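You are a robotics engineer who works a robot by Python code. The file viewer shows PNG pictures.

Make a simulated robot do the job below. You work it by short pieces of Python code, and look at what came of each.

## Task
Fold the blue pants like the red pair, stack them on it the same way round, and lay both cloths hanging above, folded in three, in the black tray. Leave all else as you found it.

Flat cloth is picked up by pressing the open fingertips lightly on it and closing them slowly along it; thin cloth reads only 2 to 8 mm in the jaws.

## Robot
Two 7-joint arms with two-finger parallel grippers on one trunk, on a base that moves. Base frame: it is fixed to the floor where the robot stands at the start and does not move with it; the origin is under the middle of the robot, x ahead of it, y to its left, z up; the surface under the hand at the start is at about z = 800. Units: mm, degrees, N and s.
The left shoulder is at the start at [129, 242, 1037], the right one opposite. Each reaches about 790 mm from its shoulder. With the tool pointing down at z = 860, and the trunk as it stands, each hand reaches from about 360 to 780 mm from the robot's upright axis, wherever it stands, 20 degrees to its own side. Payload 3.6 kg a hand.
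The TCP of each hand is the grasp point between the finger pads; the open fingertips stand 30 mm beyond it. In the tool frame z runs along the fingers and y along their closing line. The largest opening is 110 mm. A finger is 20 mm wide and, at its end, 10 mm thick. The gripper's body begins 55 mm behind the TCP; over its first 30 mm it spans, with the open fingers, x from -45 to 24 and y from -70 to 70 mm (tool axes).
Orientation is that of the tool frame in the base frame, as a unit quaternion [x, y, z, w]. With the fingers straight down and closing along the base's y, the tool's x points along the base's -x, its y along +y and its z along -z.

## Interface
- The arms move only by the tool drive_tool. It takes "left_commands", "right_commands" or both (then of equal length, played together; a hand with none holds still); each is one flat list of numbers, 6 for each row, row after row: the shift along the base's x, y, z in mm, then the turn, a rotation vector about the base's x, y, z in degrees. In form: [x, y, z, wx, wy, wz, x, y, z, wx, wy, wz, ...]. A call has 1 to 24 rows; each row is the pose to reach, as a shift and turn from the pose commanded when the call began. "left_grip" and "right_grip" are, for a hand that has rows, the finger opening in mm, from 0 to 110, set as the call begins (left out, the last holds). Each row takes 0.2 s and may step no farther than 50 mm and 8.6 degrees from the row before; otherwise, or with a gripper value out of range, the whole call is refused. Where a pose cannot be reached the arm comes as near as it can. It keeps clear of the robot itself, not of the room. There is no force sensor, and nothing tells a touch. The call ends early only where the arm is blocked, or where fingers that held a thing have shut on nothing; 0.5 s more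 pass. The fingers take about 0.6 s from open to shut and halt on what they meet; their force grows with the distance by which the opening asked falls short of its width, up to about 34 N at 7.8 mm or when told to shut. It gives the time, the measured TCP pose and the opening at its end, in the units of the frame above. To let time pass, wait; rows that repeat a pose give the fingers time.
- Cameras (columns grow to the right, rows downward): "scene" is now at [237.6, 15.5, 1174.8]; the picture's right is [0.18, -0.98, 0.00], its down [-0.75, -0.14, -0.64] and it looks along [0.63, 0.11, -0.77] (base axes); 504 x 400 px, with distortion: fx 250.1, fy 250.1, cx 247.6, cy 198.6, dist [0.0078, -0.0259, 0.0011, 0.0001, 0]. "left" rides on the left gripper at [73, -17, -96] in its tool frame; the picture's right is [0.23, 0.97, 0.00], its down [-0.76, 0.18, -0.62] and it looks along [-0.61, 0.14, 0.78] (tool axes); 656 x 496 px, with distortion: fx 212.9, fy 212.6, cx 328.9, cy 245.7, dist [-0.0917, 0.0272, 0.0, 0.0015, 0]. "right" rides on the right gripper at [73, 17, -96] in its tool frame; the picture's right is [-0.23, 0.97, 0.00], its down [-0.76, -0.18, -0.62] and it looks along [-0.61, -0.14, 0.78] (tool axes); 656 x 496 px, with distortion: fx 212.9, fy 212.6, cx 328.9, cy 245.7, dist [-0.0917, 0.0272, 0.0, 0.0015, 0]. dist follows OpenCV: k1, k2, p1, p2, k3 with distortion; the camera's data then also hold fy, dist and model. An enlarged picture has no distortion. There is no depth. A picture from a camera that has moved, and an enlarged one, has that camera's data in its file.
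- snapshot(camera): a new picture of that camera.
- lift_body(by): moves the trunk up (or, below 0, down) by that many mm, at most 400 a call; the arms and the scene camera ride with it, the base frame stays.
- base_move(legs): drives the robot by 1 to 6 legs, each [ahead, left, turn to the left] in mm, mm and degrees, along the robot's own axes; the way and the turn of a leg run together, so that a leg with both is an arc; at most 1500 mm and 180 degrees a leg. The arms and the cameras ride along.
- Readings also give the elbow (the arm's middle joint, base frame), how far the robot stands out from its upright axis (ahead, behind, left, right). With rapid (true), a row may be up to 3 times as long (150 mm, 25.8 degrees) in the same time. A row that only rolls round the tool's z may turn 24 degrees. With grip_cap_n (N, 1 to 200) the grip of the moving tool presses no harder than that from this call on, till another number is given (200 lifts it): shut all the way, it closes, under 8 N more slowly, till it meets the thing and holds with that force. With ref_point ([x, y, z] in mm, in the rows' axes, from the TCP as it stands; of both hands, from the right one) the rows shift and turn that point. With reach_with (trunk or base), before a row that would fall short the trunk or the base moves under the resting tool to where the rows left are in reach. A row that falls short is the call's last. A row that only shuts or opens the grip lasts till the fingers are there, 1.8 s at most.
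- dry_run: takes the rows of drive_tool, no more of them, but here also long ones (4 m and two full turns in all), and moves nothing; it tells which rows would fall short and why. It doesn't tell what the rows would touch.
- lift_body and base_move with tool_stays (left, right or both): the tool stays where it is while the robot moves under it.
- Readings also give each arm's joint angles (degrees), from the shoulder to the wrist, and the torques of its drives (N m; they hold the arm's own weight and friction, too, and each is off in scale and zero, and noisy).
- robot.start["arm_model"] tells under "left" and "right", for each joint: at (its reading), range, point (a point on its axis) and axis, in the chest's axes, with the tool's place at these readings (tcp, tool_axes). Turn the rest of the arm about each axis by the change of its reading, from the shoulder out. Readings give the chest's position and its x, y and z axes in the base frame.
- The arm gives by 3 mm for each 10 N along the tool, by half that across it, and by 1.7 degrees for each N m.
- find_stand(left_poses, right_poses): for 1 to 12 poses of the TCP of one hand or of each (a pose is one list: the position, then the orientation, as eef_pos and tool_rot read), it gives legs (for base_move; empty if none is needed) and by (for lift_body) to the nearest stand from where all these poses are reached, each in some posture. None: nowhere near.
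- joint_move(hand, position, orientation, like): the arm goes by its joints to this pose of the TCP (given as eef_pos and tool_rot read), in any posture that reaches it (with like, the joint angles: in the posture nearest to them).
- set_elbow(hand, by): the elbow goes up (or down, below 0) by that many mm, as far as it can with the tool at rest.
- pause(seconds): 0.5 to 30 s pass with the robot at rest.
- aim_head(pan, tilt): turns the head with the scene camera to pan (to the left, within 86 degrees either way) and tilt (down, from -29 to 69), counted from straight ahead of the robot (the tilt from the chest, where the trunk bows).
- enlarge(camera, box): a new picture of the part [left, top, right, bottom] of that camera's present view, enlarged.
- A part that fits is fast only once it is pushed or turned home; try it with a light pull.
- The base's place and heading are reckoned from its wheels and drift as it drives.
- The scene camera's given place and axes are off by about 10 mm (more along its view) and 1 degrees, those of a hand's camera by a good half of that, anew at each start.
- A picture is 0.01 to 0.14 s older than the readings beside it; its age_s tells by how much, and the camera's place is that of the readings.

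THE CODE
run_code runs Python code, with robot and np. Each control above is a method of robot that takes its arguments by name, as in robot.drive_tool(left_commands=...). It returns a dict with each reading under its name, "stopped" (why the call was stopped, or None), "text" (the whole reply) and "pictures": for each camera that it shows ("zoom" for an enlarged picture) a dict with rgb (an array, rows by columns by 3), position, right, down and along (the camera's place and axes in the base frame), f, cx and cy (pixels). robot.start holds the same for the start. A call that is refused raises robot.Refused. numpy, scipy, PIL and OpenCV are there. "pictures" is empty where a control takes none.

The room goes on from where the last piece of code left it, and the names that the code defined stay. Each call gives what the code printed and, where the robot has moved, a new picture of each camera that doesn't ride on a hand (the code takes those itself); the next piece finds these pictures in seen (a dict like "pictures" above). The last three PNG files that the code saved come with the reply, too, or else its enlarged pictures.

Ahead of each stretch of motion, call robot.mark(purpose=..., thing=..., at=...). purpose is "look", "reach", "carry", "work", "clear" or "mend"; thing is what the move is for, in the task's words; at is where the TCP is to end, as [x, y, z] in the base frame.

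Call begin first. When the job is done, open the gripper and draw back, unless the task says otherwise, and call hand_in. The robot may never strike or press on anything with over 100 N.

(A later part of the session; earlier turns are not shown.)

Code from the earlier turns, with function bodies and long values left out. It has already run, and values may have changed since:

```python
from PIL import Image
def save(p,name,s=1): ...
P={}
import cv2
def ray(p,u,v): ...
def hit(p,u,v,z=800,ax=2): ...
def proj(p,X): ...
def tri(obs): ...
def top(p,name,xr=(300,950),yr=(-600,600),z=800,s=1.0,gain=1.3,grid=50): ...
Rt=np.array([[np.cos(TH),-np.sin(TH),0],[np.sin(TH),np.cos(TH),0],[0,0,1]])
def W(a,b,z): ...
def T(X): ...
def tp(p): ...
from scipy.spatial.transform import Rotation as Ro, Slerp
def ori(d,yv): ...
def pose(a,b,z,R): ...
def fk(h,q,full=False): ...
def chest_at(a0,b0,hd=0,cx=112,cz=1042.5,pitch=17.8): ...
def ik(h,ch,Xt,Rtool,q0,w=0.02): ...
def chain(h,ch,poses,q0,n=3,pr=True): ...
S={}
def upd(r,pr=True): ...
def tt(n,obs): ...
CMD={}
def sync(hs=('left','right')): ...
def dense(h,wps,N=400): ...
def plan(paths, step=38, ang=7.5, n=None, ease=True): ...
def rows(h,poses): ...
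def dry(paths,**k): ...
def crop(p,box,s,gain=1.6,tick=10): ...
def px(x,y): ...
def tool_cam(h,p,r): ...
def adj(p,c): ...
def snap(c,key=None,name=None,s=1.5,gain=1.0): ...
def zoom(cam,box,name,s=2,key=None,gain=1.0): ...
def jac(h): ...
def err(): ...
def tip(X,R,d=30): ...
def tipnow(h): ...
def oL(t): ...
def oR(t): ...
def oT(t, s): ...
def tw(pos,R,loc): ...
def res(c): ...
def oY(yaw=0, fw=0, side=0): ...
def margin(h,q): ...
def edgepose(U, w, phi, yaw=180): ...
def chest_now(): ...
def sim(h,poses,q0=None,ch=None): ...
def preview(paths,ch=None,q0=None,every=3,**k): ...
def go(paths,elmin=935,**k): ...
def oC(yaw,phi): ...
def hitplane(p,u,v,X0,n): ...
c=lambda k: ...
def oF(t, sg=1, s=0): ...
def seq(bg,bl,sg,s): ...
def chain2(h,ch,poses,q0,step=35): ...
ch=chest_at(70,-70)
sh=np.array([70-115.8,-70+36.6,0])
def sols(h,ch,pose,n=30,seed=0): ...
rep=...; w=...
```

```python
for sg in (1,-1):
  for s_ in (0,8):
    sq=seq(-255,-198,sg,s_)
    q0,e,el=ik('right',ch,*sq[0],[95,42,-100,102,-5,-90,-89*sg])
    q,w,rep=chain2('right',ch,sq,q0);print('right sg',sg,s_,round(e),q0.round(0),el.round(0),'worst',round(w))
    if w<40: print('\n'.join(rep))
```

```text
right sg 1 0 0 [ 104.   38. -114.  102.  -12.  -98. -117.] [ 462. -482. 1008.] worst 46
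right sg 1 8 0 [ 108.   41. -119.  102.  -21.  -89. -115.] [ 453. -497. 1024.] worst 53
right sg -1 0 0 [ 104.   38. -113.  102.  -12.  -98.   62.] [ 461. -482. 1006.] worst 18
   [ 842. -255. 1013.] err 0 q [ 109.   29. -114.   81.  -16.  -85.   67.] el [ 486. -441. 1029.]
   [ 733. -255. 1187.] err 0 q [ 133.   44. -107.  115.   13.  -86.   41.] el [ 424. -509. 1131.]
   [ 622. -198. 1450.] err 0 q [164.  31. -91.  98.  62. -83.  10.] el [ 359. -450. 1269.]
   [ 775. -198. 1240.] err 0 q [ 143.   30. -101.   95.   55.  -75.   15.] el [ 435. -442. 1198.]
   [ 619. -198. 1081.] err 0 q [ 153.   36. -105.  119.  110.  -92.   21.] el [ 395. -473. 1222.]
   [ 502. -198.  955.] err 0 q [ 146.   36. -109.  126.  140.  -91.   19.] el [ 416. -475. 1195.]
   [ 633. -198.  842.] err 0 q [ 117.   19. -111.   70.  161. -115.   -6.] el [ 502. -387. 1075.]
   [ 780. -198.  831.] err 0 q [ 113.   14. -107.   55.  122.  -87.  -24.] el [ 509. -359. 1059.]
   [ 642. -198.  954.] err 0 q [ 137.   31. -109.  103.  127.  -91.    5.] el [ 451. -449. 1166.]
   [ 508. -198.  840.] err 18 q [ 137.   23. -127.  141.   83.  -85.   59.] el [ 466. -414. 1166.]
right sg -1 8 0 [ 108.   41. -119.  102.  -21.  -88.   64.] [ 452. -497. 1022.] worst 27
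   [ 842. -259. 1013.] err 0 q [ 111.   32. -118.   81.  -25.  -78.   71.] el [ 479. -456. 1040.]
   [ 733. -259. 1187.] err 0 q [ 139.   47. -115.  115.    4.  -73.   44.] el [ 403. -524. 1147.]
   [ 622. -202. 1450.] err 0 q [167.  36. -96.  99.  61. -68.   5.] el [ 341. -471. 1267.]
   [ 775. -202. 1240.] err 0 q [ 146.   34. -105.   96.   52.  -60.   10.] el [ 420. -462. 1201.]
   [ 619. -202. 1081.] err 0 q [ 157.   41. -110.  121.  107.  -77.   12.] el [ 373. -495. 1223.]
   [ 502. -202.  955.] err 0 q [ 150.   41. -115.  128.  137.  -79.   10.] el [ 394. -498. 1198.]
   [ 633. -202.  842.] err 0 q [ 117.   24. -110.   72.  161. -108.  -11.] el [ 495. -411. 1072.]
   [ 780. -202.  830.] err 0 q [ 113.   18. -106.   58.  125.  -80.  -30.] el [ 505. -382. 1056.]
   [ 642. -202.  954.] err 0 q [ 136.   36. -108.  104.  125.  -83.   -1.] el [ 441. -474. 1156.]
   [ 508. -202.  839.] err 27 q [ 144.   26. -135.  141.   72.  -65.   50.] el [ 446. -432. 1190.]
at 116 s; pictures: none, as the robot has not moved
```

```python
def jpath(h,ch,qa,qb):
    for u in np.linspace(0,1,9):
        q=np.array(qa)*(1-u)+np.array(qb)*u;X,Rm,pts=fk(h,q,True);X=ch[1]@X+ch[0];Rm=ch[1]@Rm
        print('  %.2f'%u,'tip',(X+30*Rm[:,2]).round(0),'cam',(X+Rm@[85,17,-96]).round(0),'wr',(ch[1]@pts[5]+ch[0]).round(0),'el',(ch[1]@pts[3]+ch[0]).round(0))
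endR=tip([720,-255,990],oF(100,-1,0))
qe,e,el=ik('right',ch,*endR,[112,45,-105,120,15,-100,50]);print(qe.round(0),e,el)
jpath('right',ch,S['right_joint angles'],qe)
qB=[125,28,-112,135,100,-88,40]
for yaw in (0,180):
    sgn=1 if yaw==0 else -1
    o=lambda lean:oY(yaw,0,-lean*sgn)
    q,w,rep=chain2('right',ch,[tip([520,-198,870],oF(20,-1,0)),tip([570,-10,850],oY(90 ,0,0)),tip([570,-5,800],o(7)),tip([570,-60,1040],o(45))],qB);print('yaw',yaw,w);print('\n'.join(rep))
    chT=chest_at(150,-80)
    q,w,rep=chain2('right',chT,[tip([650,-70,1040],o(45)),tip([690,-500,1090],o(60)),tip([703,-915,1050],o(70)),tip([703,-800,920],o(50)),tip([703,-715,825],o(35))],q);print('\n'.join(rep))
```

```text
[ 110.   47. -110.  127.    9. -101.   49.] 0.0018691806167849508 [ 431.7 -523.  1035.1]
  0.00 tip [ 652. -453.  924.] cam [ 681. -365. 1046.] wr [ 687. -450. 1141.] el [ 411. -533. 1106.]
  0.12 tip [ 696. -393.  893.] cam [ 694. -321. 1028.] wr [ 681. -416. 1111.] el [ 415. -531. 1098.]
  0.25 tip [ 725. -304.  885.] cam [ 704. -272. 1033.] wr [ 669. -385. 1082.] el [ 419. -530. 1089.]
  0.38 tip [ 737. -216.  907.] cam [ 707. -240. 1055.] wr [ 652. -355. 1054.] el [ 422. -529. 1081.]
  0.50 tip [ 741. -156.  949.] cam [ 708. -239. 1073.] wr [ 630. -329. 1027.] el [ 425. -528. 1072.]
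  0.62 tip [ 746. -138.  990.] cam [ 705. -263. 1068.] wr [ 603. -305. 1003.] el [ 427. -527. 1063.]
  0.75 tip [ 752. -160. 1011.] cam [ 688. -296. 1037.] wr [ 573. -285.  982.] el [ 429. -525. 1054.]
  0.88 tip [ 746. -205. 1007.] cam [ 651. -324.  991.] wr [ 539. -268.  965.] el [ 430. -524. 1044.]
  1.00 tip [ 720. -255.  990.] cam [ 599. -340.  951.] wr [ 503. -255.  952.] el [ 432. -523. 1035.]
yaw 0 65.87634971377824
   [570. -10. 880.] err 0 q [ 123.    1. -102.   86.  135.  -96.   21.] el [ 503. -289. 1113.]
   [570.  -1. 830.] err 0 q [ 133.  -13. -125.   80.  147.  -78.   97.] el [ 478. -219. 1149.]
   [ 570.  -39. 1061.] err 66 q [ 150.  -13. -111.   75.  161. -134.  115.] el [ 426. -213. 1231.]
   [ 690. -474. 1105.] err 62 q [ 165.   30. -144.   97.  146. -143.   91.] el [ 451. -461. 1260.]
   [ 703. -887. 1060.] err 0 q [ 139.   58. -135.   43.   69.  -83.   16.] el [ 445. -577. 1114.]
   [ 703. -777.  939.] err 0 q [ 140.   65. -134.   70.   87. -100.   37.] el [ 418. -596. 1098.]
   [ 703. -698.  850.] err 0 q [ 133.   65. -134.   79.   99.  -96.   45.] el [ 424. -596. 1084.]
yaw 180 65.8743453625682
   [570. -10. 880.] err 0 q [ 123.    1. -102.   86.  135.  -96.   21.] el [ 503. -289. 1113.]
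   [570.  -1. 830.] err 0 q [ 106.   -4.  -91.   80.  127. -118.  -57.] el [ 509. -261. 1025.]
   [ 570.  -39. 1061.] err 66 q [ 150.  -13. -111.   75.  161. -134.  -65.] el [ 426. -213. 1231.]
   [ 690. -474. 1105.] err 62 q [ 165.   30. -144.   97.  146. -143.  -89.] el [ 451. -461. 1260.]
   [ 703. -887. 1060.] err 0 q [ 139.   58. -135.   43.   69.  -83. -164.] el [ 445. -577. 1114.]
   [ 703. -777.  939.] err 0 q [ 140.   65. -134.   70.   87. -100. -143.] el [ 418. -596. 1099.]
   [ 703. -698.  850.] err 0 q [ 133.   65. -134.   79.   99.  -96. -135.] el [ 424. -596. 1084.]
at 116 s; pictures: none, as the robot has not moved
```

```python
print(S['time'],T(S['left_eef_pos']),T(S['right_eef_pos']))
print('side leg foot',T(hit(P['l14'],328/1.5,62/1.5,0)))
print('base wheels (base at 2,-14)',[T(hit(P['l14'],u/1.5,v/1.5,50)) for u,v in [(730,42),(590,40),(560,10),(800,5)]])
print('base (base at 116,-37)',[T(hit(P['r26'],u/1.5,v/1.5,50)) for u,v in [(315,138),(277,140),(320,90)]])
print(S['stands out'])
Image.fromarray(crop(P['l14'],(100,0,560,90),2,gain=2.5)).save('a.png')
```

```text
115.7 [525.1 229.9 949.3] [ 697.1 -425.3  951.7]
side leg foot [  211.2 -2288.1     0. ]
base wheels (base at 2,-14) [array([171. , 103.4,  50. ]), array([ 163.5, -246.7,   50. ]), array([ 102.3, -374.6,   50. ]), array([133.6, 189.3,  50. ])]
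base (base at 116,-37) [array([ 242.9, -299.4,   50. ]), array([ 146.1, -285.4,   50. ]), array([ 299.6, -204.3,   50. ])]
[670.0, 310.0, 590.0, 530.0]
at 116 s; pictures: a.png
```

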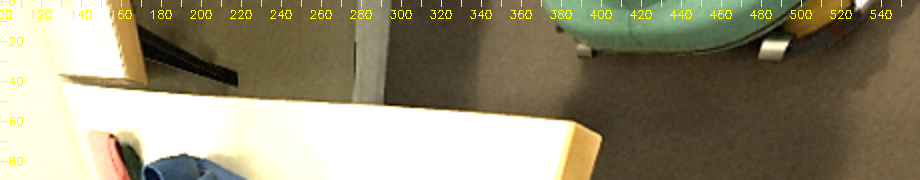

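```python
robot.mark(purpose='reach',thing='brown checked cloth',at=list(W(842,-255,1013)))
upd(robot.base_move(legs=[[-50,-74,0.4]]));sync()
pa={'left':[tip([590,70,950],oF(35,1,-5)*Ro.from_euler('z',-30,degrees=True)),tip([690,-30,985],oF(75,1,-8)),tip([750,-70,990],oF(105,1,-8))],
    'right':[tip([645,-470,960],oC(93,6)),tip([645,-430,990],oC(91,0)),tip([645,-390,1000],oC(90,-8))]}
preview(pa,every=4);dry(pa)
```

```text
t 117.2 stopped: None base [  63.2 -105.9] 0.0 chest [ 174.8 -111.8 1042.3] pitch 17.8
  left [473.2 159.1 949.8] z [0.17, -0.0, -0.99] y [0.02, 1.0, 0.0] grip 26.0 q [118.0, 70.0, -77.0, 138.0, 143.0, -122.0, 110.0] el [ 323.  415. 1066.]
  right [ 650.  -494.9  952.1] z [-0.16, -0.02, -0.99] y [0.98, 0.09, -0.16] grip 36.0 q [128.0, 50.0, -103.0, 73.0, -124.0, 132.0, -120.0] el [ 404. -574. 1106.]
  left 4 [512. 129. 960.] err 0 [ 114.   62.  -72.  138.  132. -124.   93.] el [ 362.  392. 1063.] wr [ 446.  125. 1138.]
  left 8 [558.  87. 971.] err 0 [ 105.   53.  -65.  135.  116. -123.   67.] el [ 401.  365. 1040.] wr [ 458.   96. 1132.]
  left 12 [605.  36. 983.] err 0 [  98.   42.  -64.  135.   91. -124.   49.] el [ 440.  321. 1009.] wr [ 459.   48. 1104.]
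  left 16 [656. -21. 993.] err 0 [  96.   35.  -75.  129.   50. -108.   25.] el [461. 286. 987.] wr [ 476.    3. 1048.]
  left 20 [714. -62. 984.] err 0 [ 94.  28. -91. 112.   1. -92.  31.] el [475. 249. 967.] wr [529. -35. 947.]
  left 21 [721. -66. 982.] err 0 [ 94.  26. -93. 108.  -4. -91.  34.] el [477. 242. 965.] wr [540. -39. 934.]
  right 4 [ 649. -488.  967.] err 0 [ 129.   50. -102.   74. -124.  133. -119.] el [ 403. -573. 1111.] wr [ 676. -485. 1155.]
  right 8 [ 649. -475.  984.] err 0 [ 131.   49. -101.   75. -124.  134. -116.] el [ 403. -571. 1118.] wr [ 670. -473. 1173.]
  right 12 [ 647. -458. 1002.] err 0 [ 132.   49.  -99.   78. -124.  134. -112.] el [ 402. -570. 1124.] wr [ 660. -457. 1192.]
  right 16 [ 645. -433. 1019.] err 0 [ 132.   48.  -95.   82. -124.  133. -105.] el [ 403. -567. 1128.] wr [ 647. -433. 1209.]
  right 20 [ 641. -396. 1029.] err 0 [ 130.   48.  -89.   90. -125.  128.  -93.] el [ 405. -567. 1124.] wr [ 618. -396. 1217.]
  right 21 [ 641. -390. 1030.] err 0 [ 130.   48.  -88.   92. -126.  128.  -91.] el [ 406. -567. 1123.] wr [ 614. -390. 1218.]
21 rows: every row is in reach
at 117 s; pictures: scene
```

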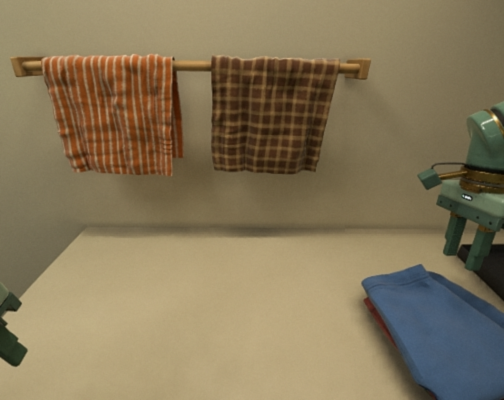

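```python
go({'left':[tip([540,120,940],oF(25,1,-3)*Ro.from_euler('z',-52,degrees=True))],'right':[tip([645,-470,960],oC(93,6)),tip([645,-420,995],oC(90,-4))]},pr=False)
endR=tip([715,-258,1000],oF(98,-1,0))
qe,e,el=ik('right',chest_now(),*endR,[112,45,-105,120,15,-100,50]);print(qe.round(0),e,el)
jpath('right',chest_now(),S['right_joint angles'],qe)
r=upd(robot.joint_move(hand='right',position=list(W(*endR[0])),orientation=list(endR[1].as_quat()),like=[float(v) for v in qe]));sync(['right'])
```

```text
[ 110.   41. -106.  126.   17. -106.   47.] 0.0023561002871567093 [ 448.1 -535.4 1036.8]
  0.00 tip [ 644. -419.  996.] cam [ 653. -334. 1122.] wr [ 630. -418. 1215.] el [ 400. -570. 1127.]
  0.12 tip [ 677. -345.  971.] cam [ 659. -287. 1111.] wr [ 629. -390. 1180.] el [ 408. -566. 1118.]
  0.25 tip [ 688. -250.  968.] cam [ 659. -244. 1118.] wr [ 623. -363. 1145.] el [ 416. -562. 1108.]
  0.38 tip [ 684. -167.  993.] cam [ 660. -223. 1134.] wr [ 612. -339. 1111.] el [ 423. -558. 1097.]
  0.50 tip [ 685. -121. 1033.] cam [ 668. -230. 1138.] wr [ 596. -317. 1077.] el [ 429. -553. 1086.]
  0.62 tip [ 700. -117. 1064.] cam [ 676. -259. 1116.] wr [ 577. -298. 1046.] el [ 435. -549. 1074.]
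  0.75 tip [ 722. -149. 1065.] cam [ 670. -293. 1068.] wr [ 553. -282. 1017.] el [ 440. -544. 1062.]
  0.88 tip [ 731. -202. 1037.] cam [ 640. -323. 1011.] wr [ 526. -268.  991.] el [ 444. -540. 1050.]
  1.00 tip [ 715. -258. 1000.] cam [ 593. -343.  966.] wr [ 497. -258.  970.] el [ 448. -535. 1037.]
t 123.7 stopped: None base [  63.2 -106. ] 0.0 chest [ 174.7 -111.3 1043.1] pitch 17.8
  left [527.6 121.8 967.1] z [0.42, -0.05, -0.91] y [0.57, 0.79, 0.22] grip 26.0 q [109.0, 62.0, -67.0, 137.0, 125.0, -119.0, 75.0] el [ 361.  394. 1052.]
  right [ 685.5 -257.6  995.6] z [0.99, 0.0, 0.14] y [0.14, -0.0, -0.99] grip 36.0 q [117.0, 38.0, -114.0, 126.0, 21.0, -109.0, 54.0] el [ 452. -527. 1067.]
at 124 s; pictures: scene
```

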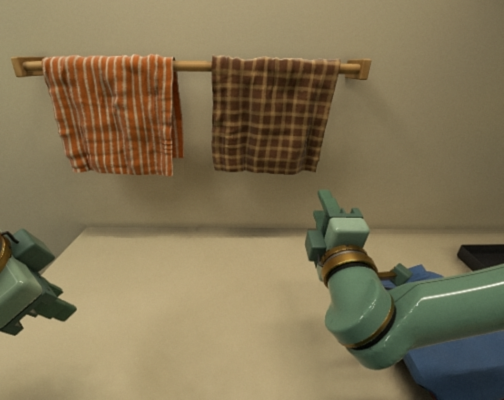

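```python
RLt=oF(118,1,-5);RRt=oF(118,-1,0)
pa={'left':[tip([640,20,975],oF(62,1,-7)*Ro.from_euler('z',-15,degrees=True)),tip([735,-55,1005],oF(98,1,-6)),tip([785,-72,1016],RLt)],
    'right':[tip([735,-257,1005],oF(104,-1,0)),tip([762,-256,1011],oF(112,-1,0)),tip([785,-255,1016],RRt)]}
preview(pa,every=5)
go(pa,grip={'left':70,'right':70})
snap('left','l31','b.png');snap('right','r31','c.png');snap('scene','s31','a.png',2);
```

```text
left 5 [574.  64. 981.] err 0 [ 103.   49.  -67.  140.   98. -123.   63.] el [ 417.  350. 1031.] wr [ 435.   72. 1110.]
  left 10 [642.  -4. 994.] err 0 [  96.   38.  -76.  133.   50. -112.   37.] el [453. 298. 989.] wr [ 460.   14. 1045.]
  left 15 [ 729.  -61. 1002.] err 0 [ 99.  25. -97. 107.  -1. -96.  39.] el [485. 236. 990.] wr [549. -43. 945.]
  left 17 [ 759.  -69. 1002.] err 0 [  99.   20. -101.   93.  -14.  -94.   47.] el [492. 209. 984.] wr [591. -53. 913.]
  right 5 [ 696. -257.  997.] err 0 [ 116.   37. -116.  123.   17. -108.   56.] el [ 456. -522. 1064.] wr [ 510. -257.  959.]
  right 10 [ 714. -257.  998.] err 0 [ 115.   35. -117.  117.   10. -107.   59.] el [ 462. -513. 1059.] wr [ 532. -257.  944.]
  right 15 [ 744. -256. 1001.] err 0 [ 113.   32. -119.  106.    2. -106.   64.] el [ 472. -495. 1050.] wr [ 572. -256.  921.]
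  right 17 [ 759. -255. 1002.] err 0 [ 112.   30. -120.  101.   -1. -106.   67.] el [ 477. -485. 1046.] wr [ 591. -255.  913.]
t 127.6 stopped: None base [  63.2 -106. ] 0.0 chest [ 175.3 -111.7 1041.7] pitch 17.9
  left [ 759.4  -69.  1001.4] z [0.88, -0.09, 0.47] y [-0.47, -0.0, 0.88] grip 69.5 q [95.0, 21.0, -96.0, 93.0, -18.0, -91.0, 43.0] el [488. 213. 965.]
  right [ 757.8 -254.6 1001.7] z [0.88, -0.0, 0.47] y [0.47, 0.0, -0.88] grip 70.0 q [112.0, 30.0, -119.0, 101.0, -1.0, -106.0, 66.0] el [ 477. -487. 1044.]
at 128 s; pictures: scene, b.png, c.png, a.png
```

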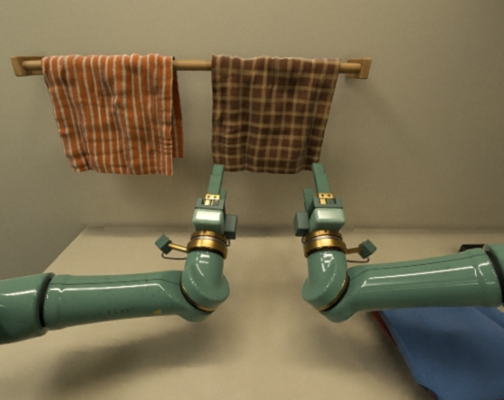

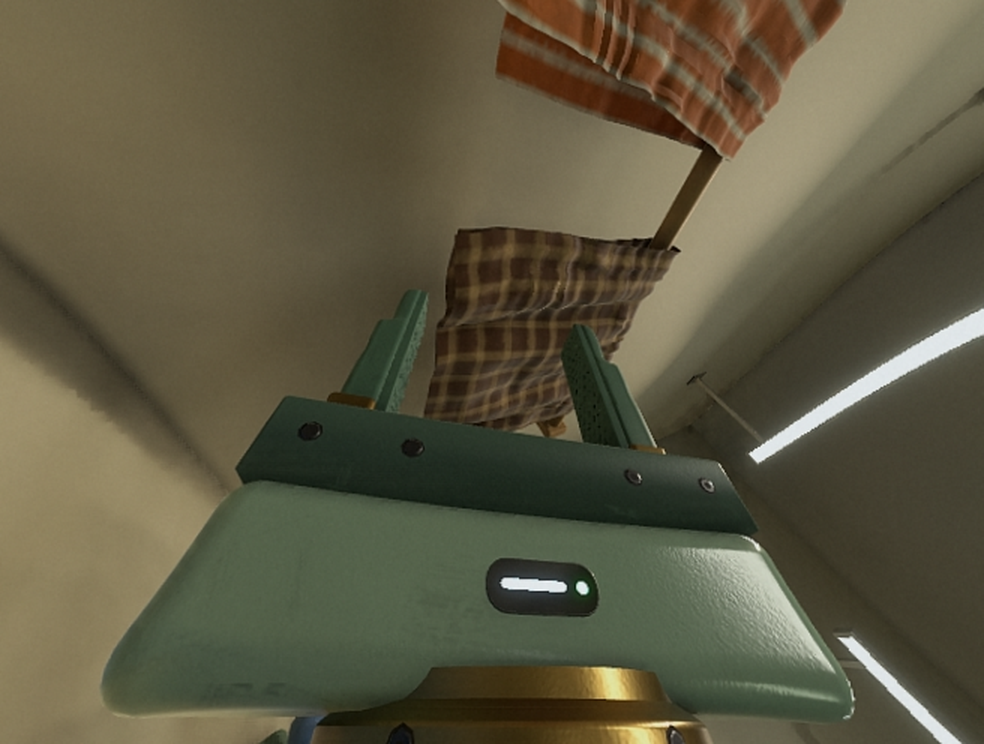

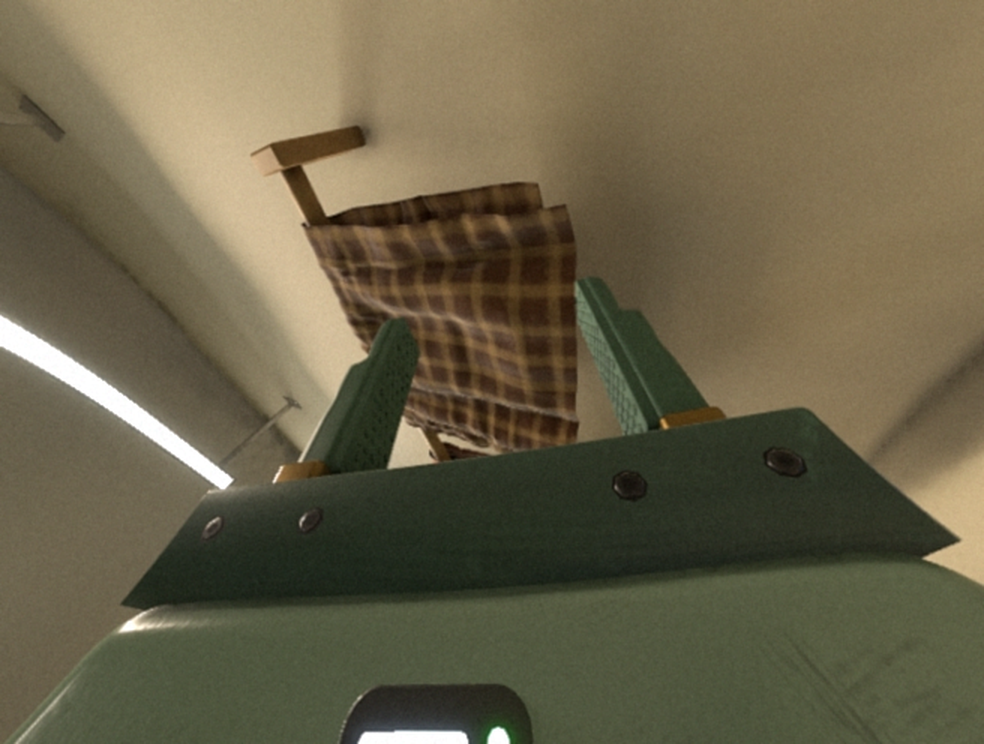

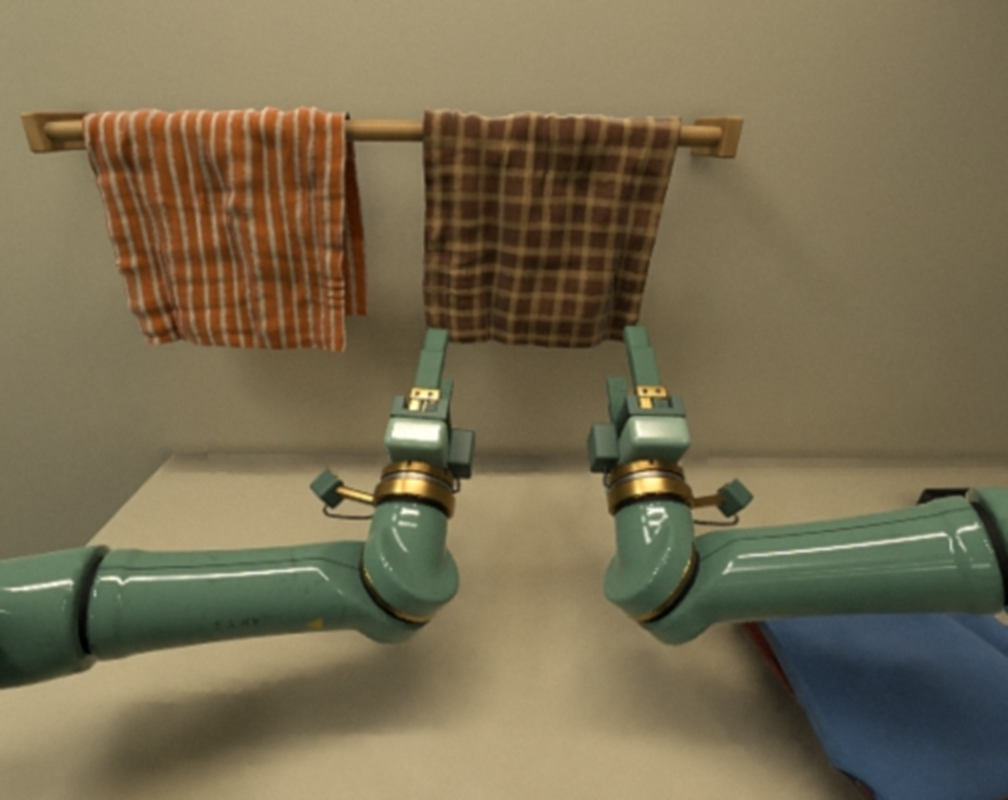

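```python
zoom('left',[270,120,470,290],'b.png',s=1.4,gain=1.8,key='zl31');zoom('right',[200,90,420,310],'c.png',s=1.4,gain=1.8,key='zr31')
tt('br BL',[(P['l31'],458/1.5,230/1.5),(P['s30'],489/2,359/2)])
tt('br BR',[(P['r31'],567/1.5,206/1.5),(P['s30'],708/2,361/2)])
tt('br top L',[(P['l31'],679/1.5,250/1.5),(P['s31'],425/2,110/2)])
tt('br top R',[(P['r31'],303/1.5,225/1.5),(P['s31'],682/2,119/2)])
tt('or BR',[(P['l31'],500/1.5,0/1.5),(P['s31'],345/2,350/2)])
tt('or back BR',[(P['l31'],497/1.5,75/1.5),(P['s31'],367/2,314/2)])
for b in (-275,-282,-290): print('back BR',hitplane(P['r31'],538/1.5,184/1.5,[0,b,0],np.array([0,1,0])))
for a in (870,880,890,900): print('back BR',hitplane(P['r31'],538/1.5,184/1.5,[a,0,0],np.array([1,0,0])))
```

```text
br BL [ 835.4  -47.8 1012.4] [0.5 0.5]
br BR [ 853.2 -279.2 1003.4] [1.4 1.4]
br top L [ 842.8  -57.2 1233.7] [2. 2.]
br top R [ 854.6 -292.9 1229.8] [2.4 2.4]
or BR [ 819.6   37.7 1006.6] [2.6 2.6]
or back BR [ 862.3   20.5 1032.7] [3. 3.]
back BR [ 940.4 -275.  1051.7]
back BR [ 900.1 -282.  1035.2]
back BR [ 854.1 -290.  1016.4]
back BR [ 870.  -287.2 1022.9]
back BR [ 880.  -285.5 1027. ]
back BR [ 890.  -283.8 1031.1]
back BR [ 900.  -282.  1035.2]
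at 128 s; pictures: b.png, c.png
```

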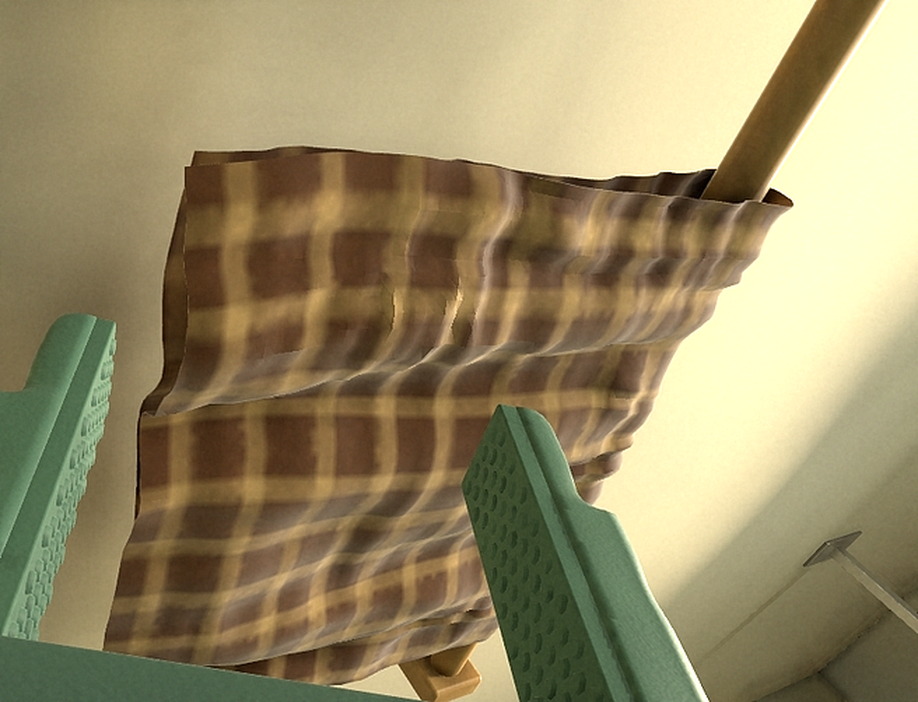

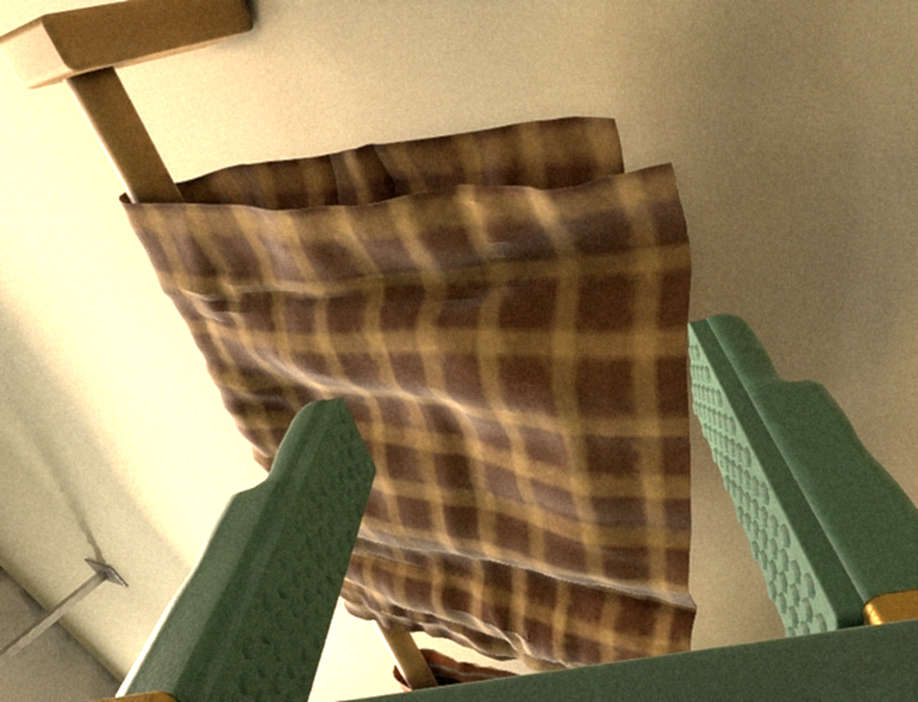

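```python
Image.fromarray(crop(P['l16'],(60,180,170,280),8,gain=2.0)).save('a.png')
Image.fromarray(crop(P['l14'],(70,210,180,310),8,gain=2.0)).save('b.png')
zl=P['zl31']
print('cam',T(zl['position']),T(P['zr31']['position']))
for a in (835,845,855,865,875): print(a,'front',hitplane(zl,186/1.4,167/1.4,[a,0,0],np.array([1,0,0])),'back',hitplane(zl,195/1.4,152/1.4,[a,0,0],np.array([1,0,0])))
```

```text
cam [684.2  15.9 940. ] [ 688.6 -318.8  948.7]
835 front [ 835.   -50.8 1011. ] back [ 835.   -47.8 1012.4]
845 front [ 845.   -55.2 1015.7] back [ 845.   -52.  1017.2]
855 front [ 855.   -59.6 1020.4] back [ 855.   -56.2 1022. ]
865 front [ 865.   -64.1 1025.1] back [ 865.   -60.4 1026.8]
875 front [ 875.   -68.5 1029.8] back [ 875.   -64.7 1031.6]
at 128 s; pictures: a.png, b.png
```

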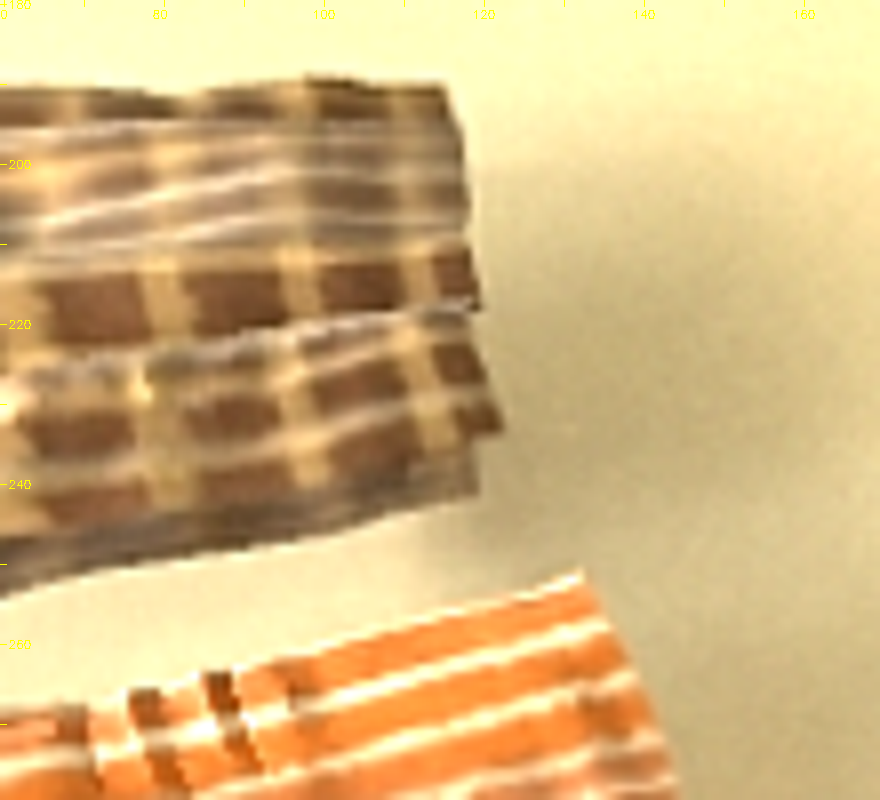

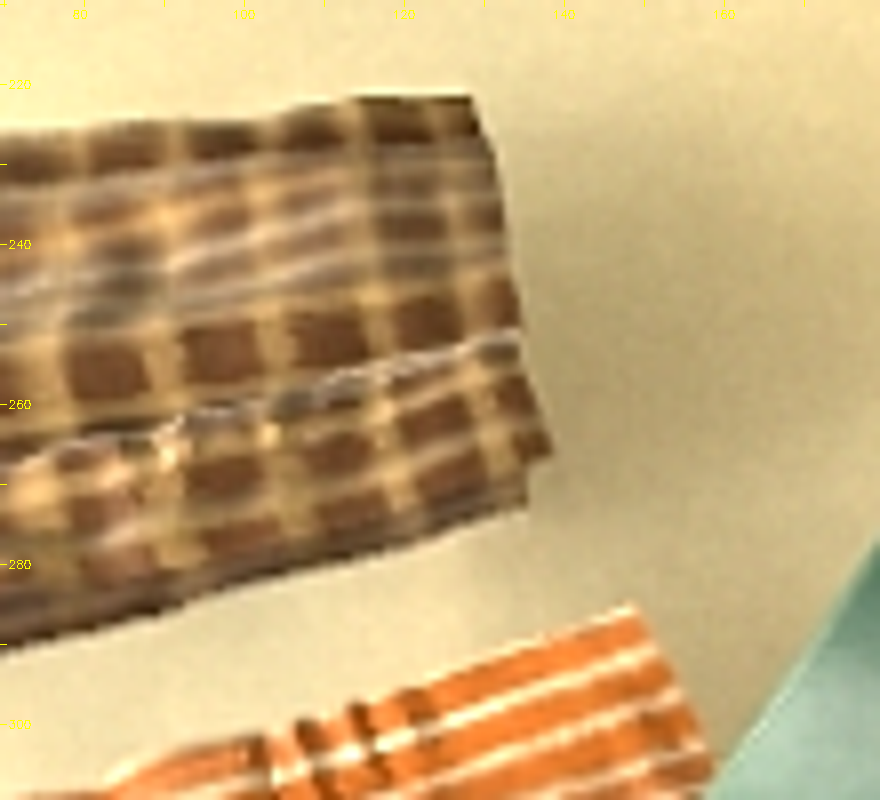

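```python
tt('front L',[(zl,186/1.4,167/1.4),(P['l16'],122,233),(P['l14'],138.3,266)])
tt('back L',[(zl,195/1.4,152/1.4),(P['l16'],119.2,241),(P['l14'],135,272.5)])
tt('front R',[(P['zr31'],672/1.4,164/1.4),(P['l16'],114.7,190),(P['l14'],128,221.3)])
# hem line seen from the scene and each hand camera
for u,v in [(510,360),(530,360),(545,361),(570,363)]: print(hitplane(P['s30'],u/2,v/2,[840,0,0],np.array([1,0,0])))
zoom('scene',[200,140,330,190],'a.png',gain=1.8);
```

```text
front L [ 846.4  -55.7 1015.9] [0.4 0.6 0.3]
back L [ 866.9  -61.  1027. ] [0.6 1.4 0.8]
front R [ 850.5 -279.8 1010. ] [7.7 3.2 4.7]
[ 840.   -69.  1009.7]
[ 840.   -89.6 1009.9]
[ 840.  -105.1 1008.8]
[ 840.  -131.1 1006.8]
at 128 s; pictures: a.png
```

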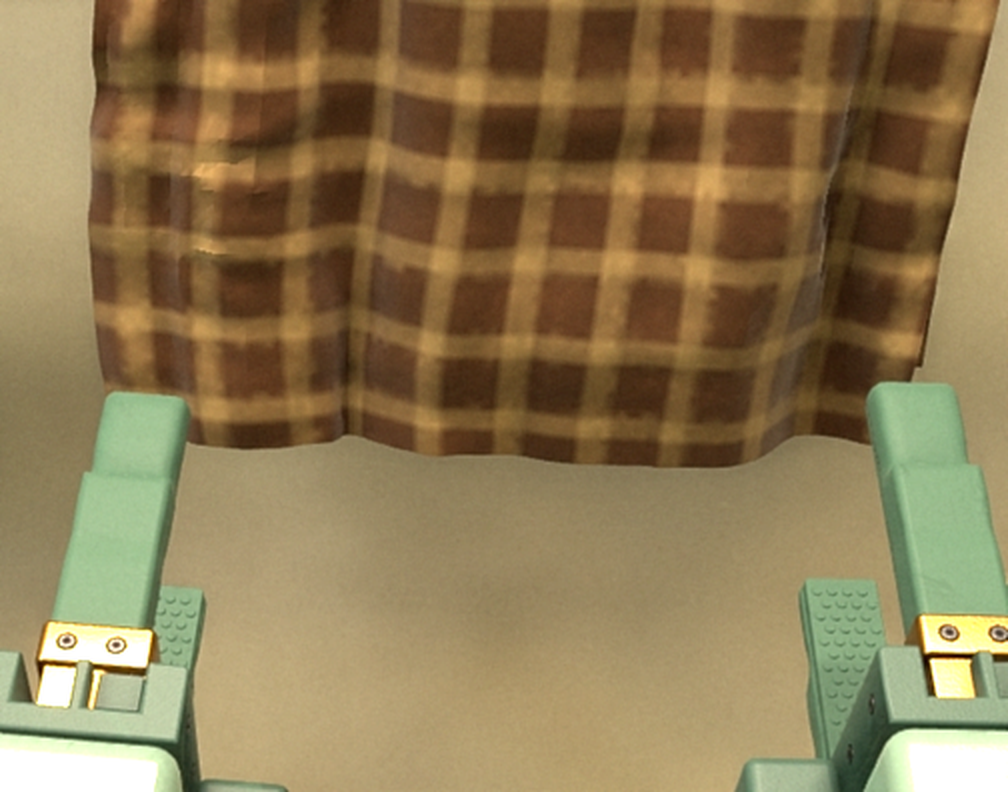

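```python
def lowtip(L,w,R):
    M=Rt.T@R.as_matrix();u=M[:,1]*np.sign(M[2,1]);return tip(np.array(L,float)+w/2*u,R)
go({'left':[lowtip([845,-76,1000],70,RLt)],'right':[lowtip([850,-257,991],70,RRt)]},step=20)
zoom('left',[230,120,470,300],'b.png',s=1.4,gain=1.8,key='zl32');zoom('right',[200,90,440,310],'c.png',s=1.4,gain=1.8,key='zr32');
```

```text
t 128.8 stopped: None base [  63.2 -106. ] 0.0 chest [ 175.2 -111.6 1041.9] pitch 17.8
  left [ 802.9  -73.  1016.3] z [0.88, -0.09, 0.47] y [-0.47, -0.0, 0.88] grip 69.5 q [99.0, 17.0, -97.0, 82.0, -18.0, -83.0, 45.0] el [496. 191. 984.]
  right [ 807.2 -257.1 1008.3] z [0.88, -0.0, 0.47] y [0.47, 0.0, -0.88] grip 70.0 q [114.0, 25.0, -121.0, 89.0, -3.0, -96.0, 68.0] el [ 486. -465. 1052.]
at 129 s; pictures: scene, b.png, c.png
```

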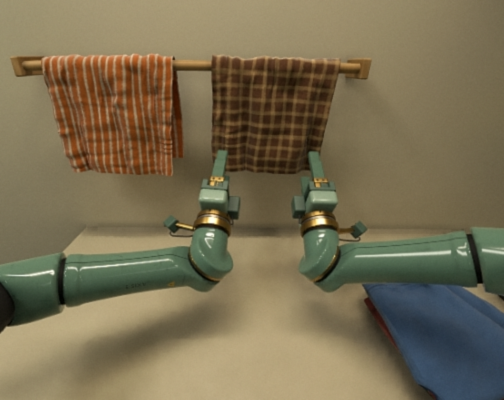

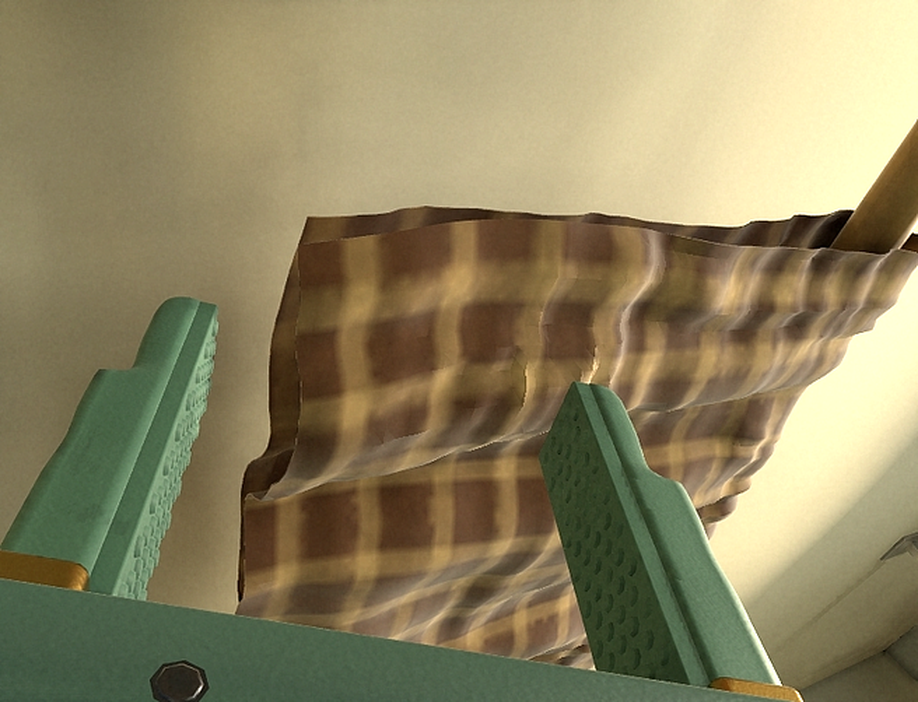

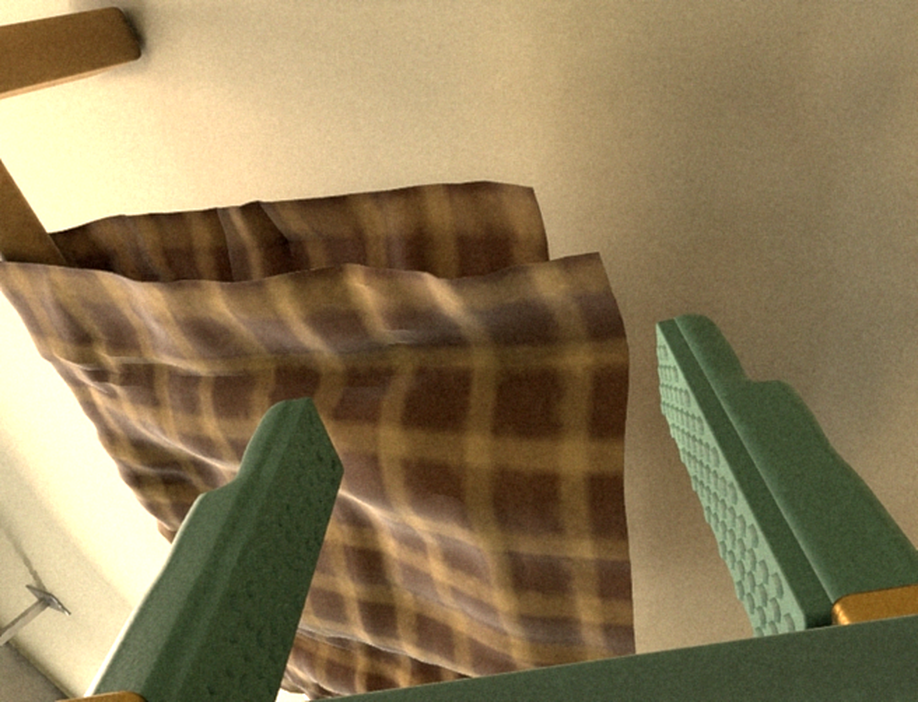

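```python
def mark_pts(p,pts,name,s=2,gain=1.8):
    im=np.array(Image.fromarray(np.clip(p['rgb']*gain,0,255).astype(np.uint8)).resize((int(p['rgb'].shape[1]*s),int(p['rgb'].shape[0]*s)),Image.LANCZOS))
    for X,col in pts:
        u,v=proj(p,W(*X));cv2.circle(im,(int((u+.5)*s),int((v+.5)*s)),4,col,1)
    Image.fromarray(im).save(name)
def tips_now(h):
    R=Rt.T@Ro.from_quat(S[h+'_tool_rot']).as_matrix();X=T(S[h+'_eef_pos']);w=S[h+'_grip_width']/2
    return [(X+R@np.array([x,y,30]),(255,0,0)) for x in(-10,10) for y in(-w,w)]
p=zoom('scene',[195,135,275,198],None,key='zsL');mark_pts(p,tips_now('left'),'a.png')
p=zoom('scene',[265,135,345,198],None,key='zsR');mark_pts(p,tips_now('right'),'b.png')
tt('front L',[(P['zl31'],186/1.4,167/1.4),(P['zl32'],299/1.4,245/1.4)]);tt('back L',[(P['zl31'],195/1.4,152/1.4),(P['zl32'],308/1.4,217/1.4)])
tt('front R',[(P['zr31'],672/1.4,164/1.4),(P['zr32'],599/1.4,253/1.4)]);tt('back R',[(P['zr31'],615/1.4,119/1.4),(P['zr32'],532/1.4,187/1.4)])
```

```text
front L [ 844.1  -54.8 1015.1] [0.1 0.1]
back L [ 865.   -60.5 1026.8] [0. 0.]
front R [ 854.4 -278.5 1002.9] [0.4 0.4]
back R [ 872.6 -286.9 1023.6] [0.2 0.2]
at 129 s; pictures: a.png, b.png
```

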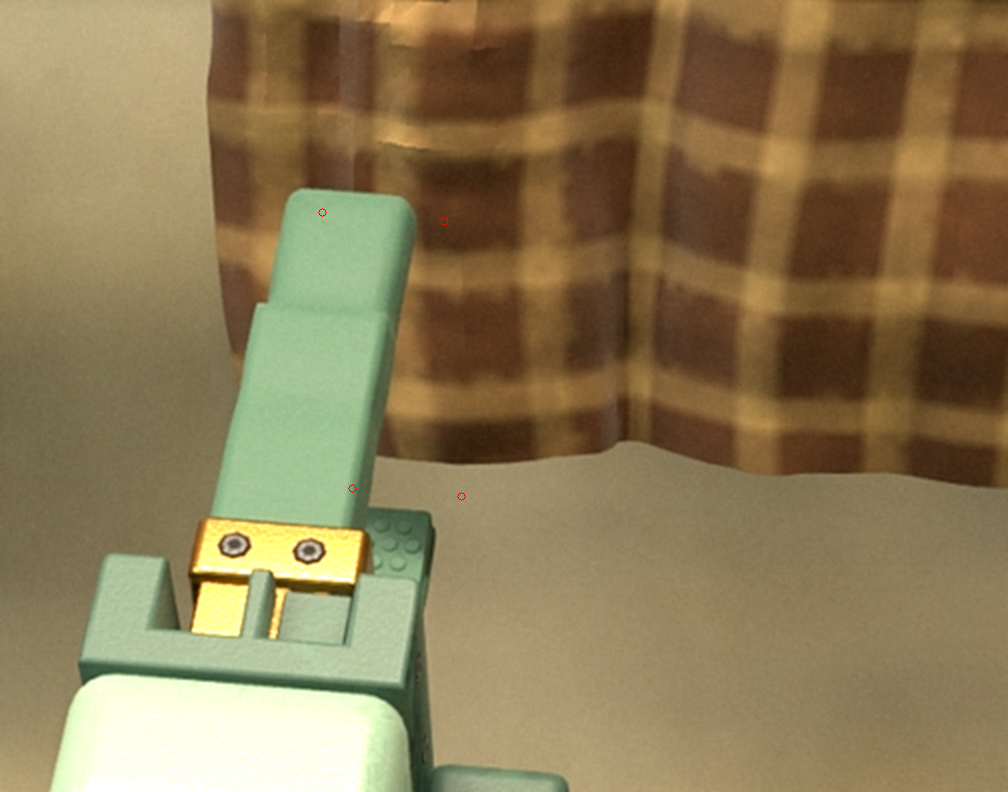

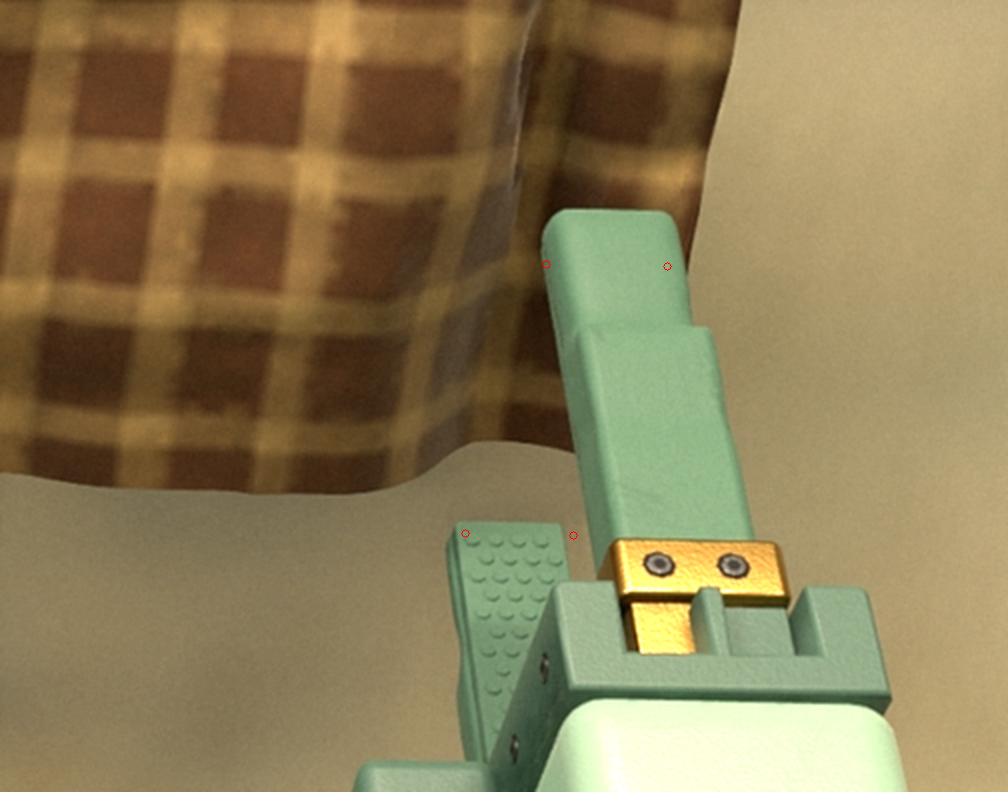

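```python
LL,LR=np.array([856,-77,1024.]),np.array([873,-257,1018.])
go({'left':[lowtip(LL-[1,0,16],70,RLt),lowtip(LL,70,RLt)],'right':[lowtip(LR-[1,0,17],70,RRt),lowtip(LR,70,RRt)]},step=10,pr=False)
go({'left':[lowtip(LL,40,RLt)],'right':[lowtip(LR,40,RRt)]},n=2,grip={'left':40,'right':40},check=False)
zoom('left',[230,120,470,300],'b.png',s=1.4,gain=1.8);zoom('right',[200,120,440,300],'c.png',s=1.4,gain=1.8);
```

```text
t 131.6 stopped: None base [  63.2 -106. ] 0.0 chest [ 175.4 -111.7 1041.7] pitch 17.9
  left [ 820.3  -74.6 1027.4] z [0.88, -0.09, 0.47] y [-0.47, -0.0, 0.88] grip 39.8 q [100.0, 15.0, -96.0, 77.0, -19.0, -79.0, 45.0] el [499. 183. 990.]
  right [ 836.8 -257.3 1021. ] z [0.89, -0.0, 0.46] y [0.46, 0.0, -0.89] grip 39.2 q [115.0, 22.0, -122.0, 81.0, -3.0, -90.0, 69.0] el [ 492. -448. 1059.]
at 132 s; pictures: scene, b.png, c.png
```

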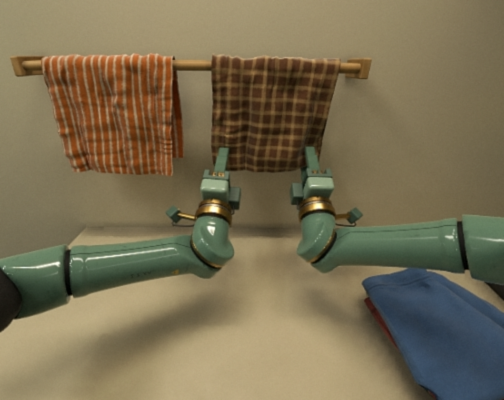

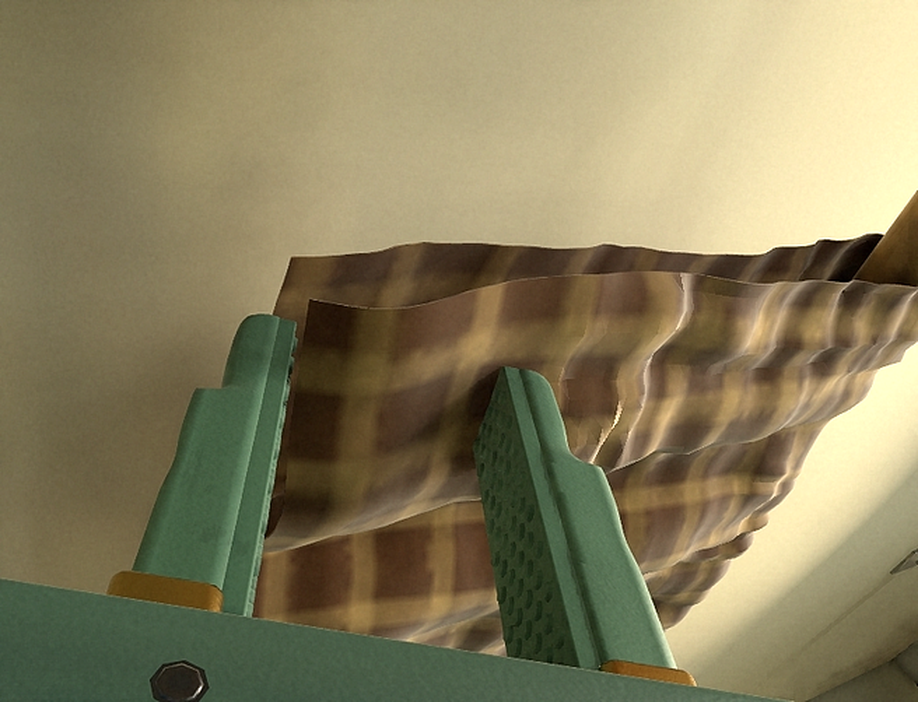

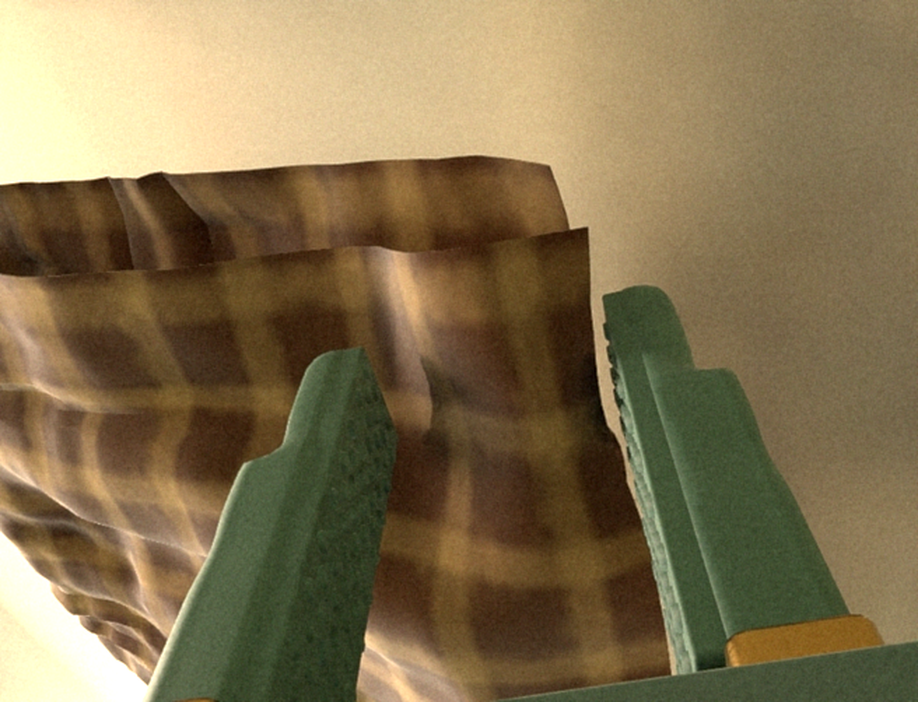

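```python
go({'left':[lowtip(LL,2,RLt)],'right':[lowtip(LR,2,RRt)]},n=3,hold=2,grip={'left':0,'right':0},check=False,extra={'grip_cap_n':30})
zoom('left',[230,120,470,300],'b.png',s=1.4,gain=1.8);zoom('right',[200,120,440,300],'c.png',s=1.4,gain=1.8);
```

```text
t 133.4 stopped: None base [  63.2 -106. ] 0.0 chest [ 175.4 -111.6 1041.4] pitch 17.9
  left [ 829.   -73.7 1010.5] z [0.88, -0.08, 0.46] y [-0.47, -0.0, 0.88] grip 1.8 q [99.0, 14.0, -98.0, 74.0, -20.0, -79.0, 48.0] el [500. 175. 985.]
  right [ 845.4 -257.3 1004.8] z [0.88, -0.0, 0.47] y [0.47, 0.0, -0.88] grip 2.0 q [113.0, 21.0, -122.0, 77.0, -5.0, -89.0, 70.0] el [ 495. -441. 1046.]
at 134 s; pictures: scene, b.png, c.png
```

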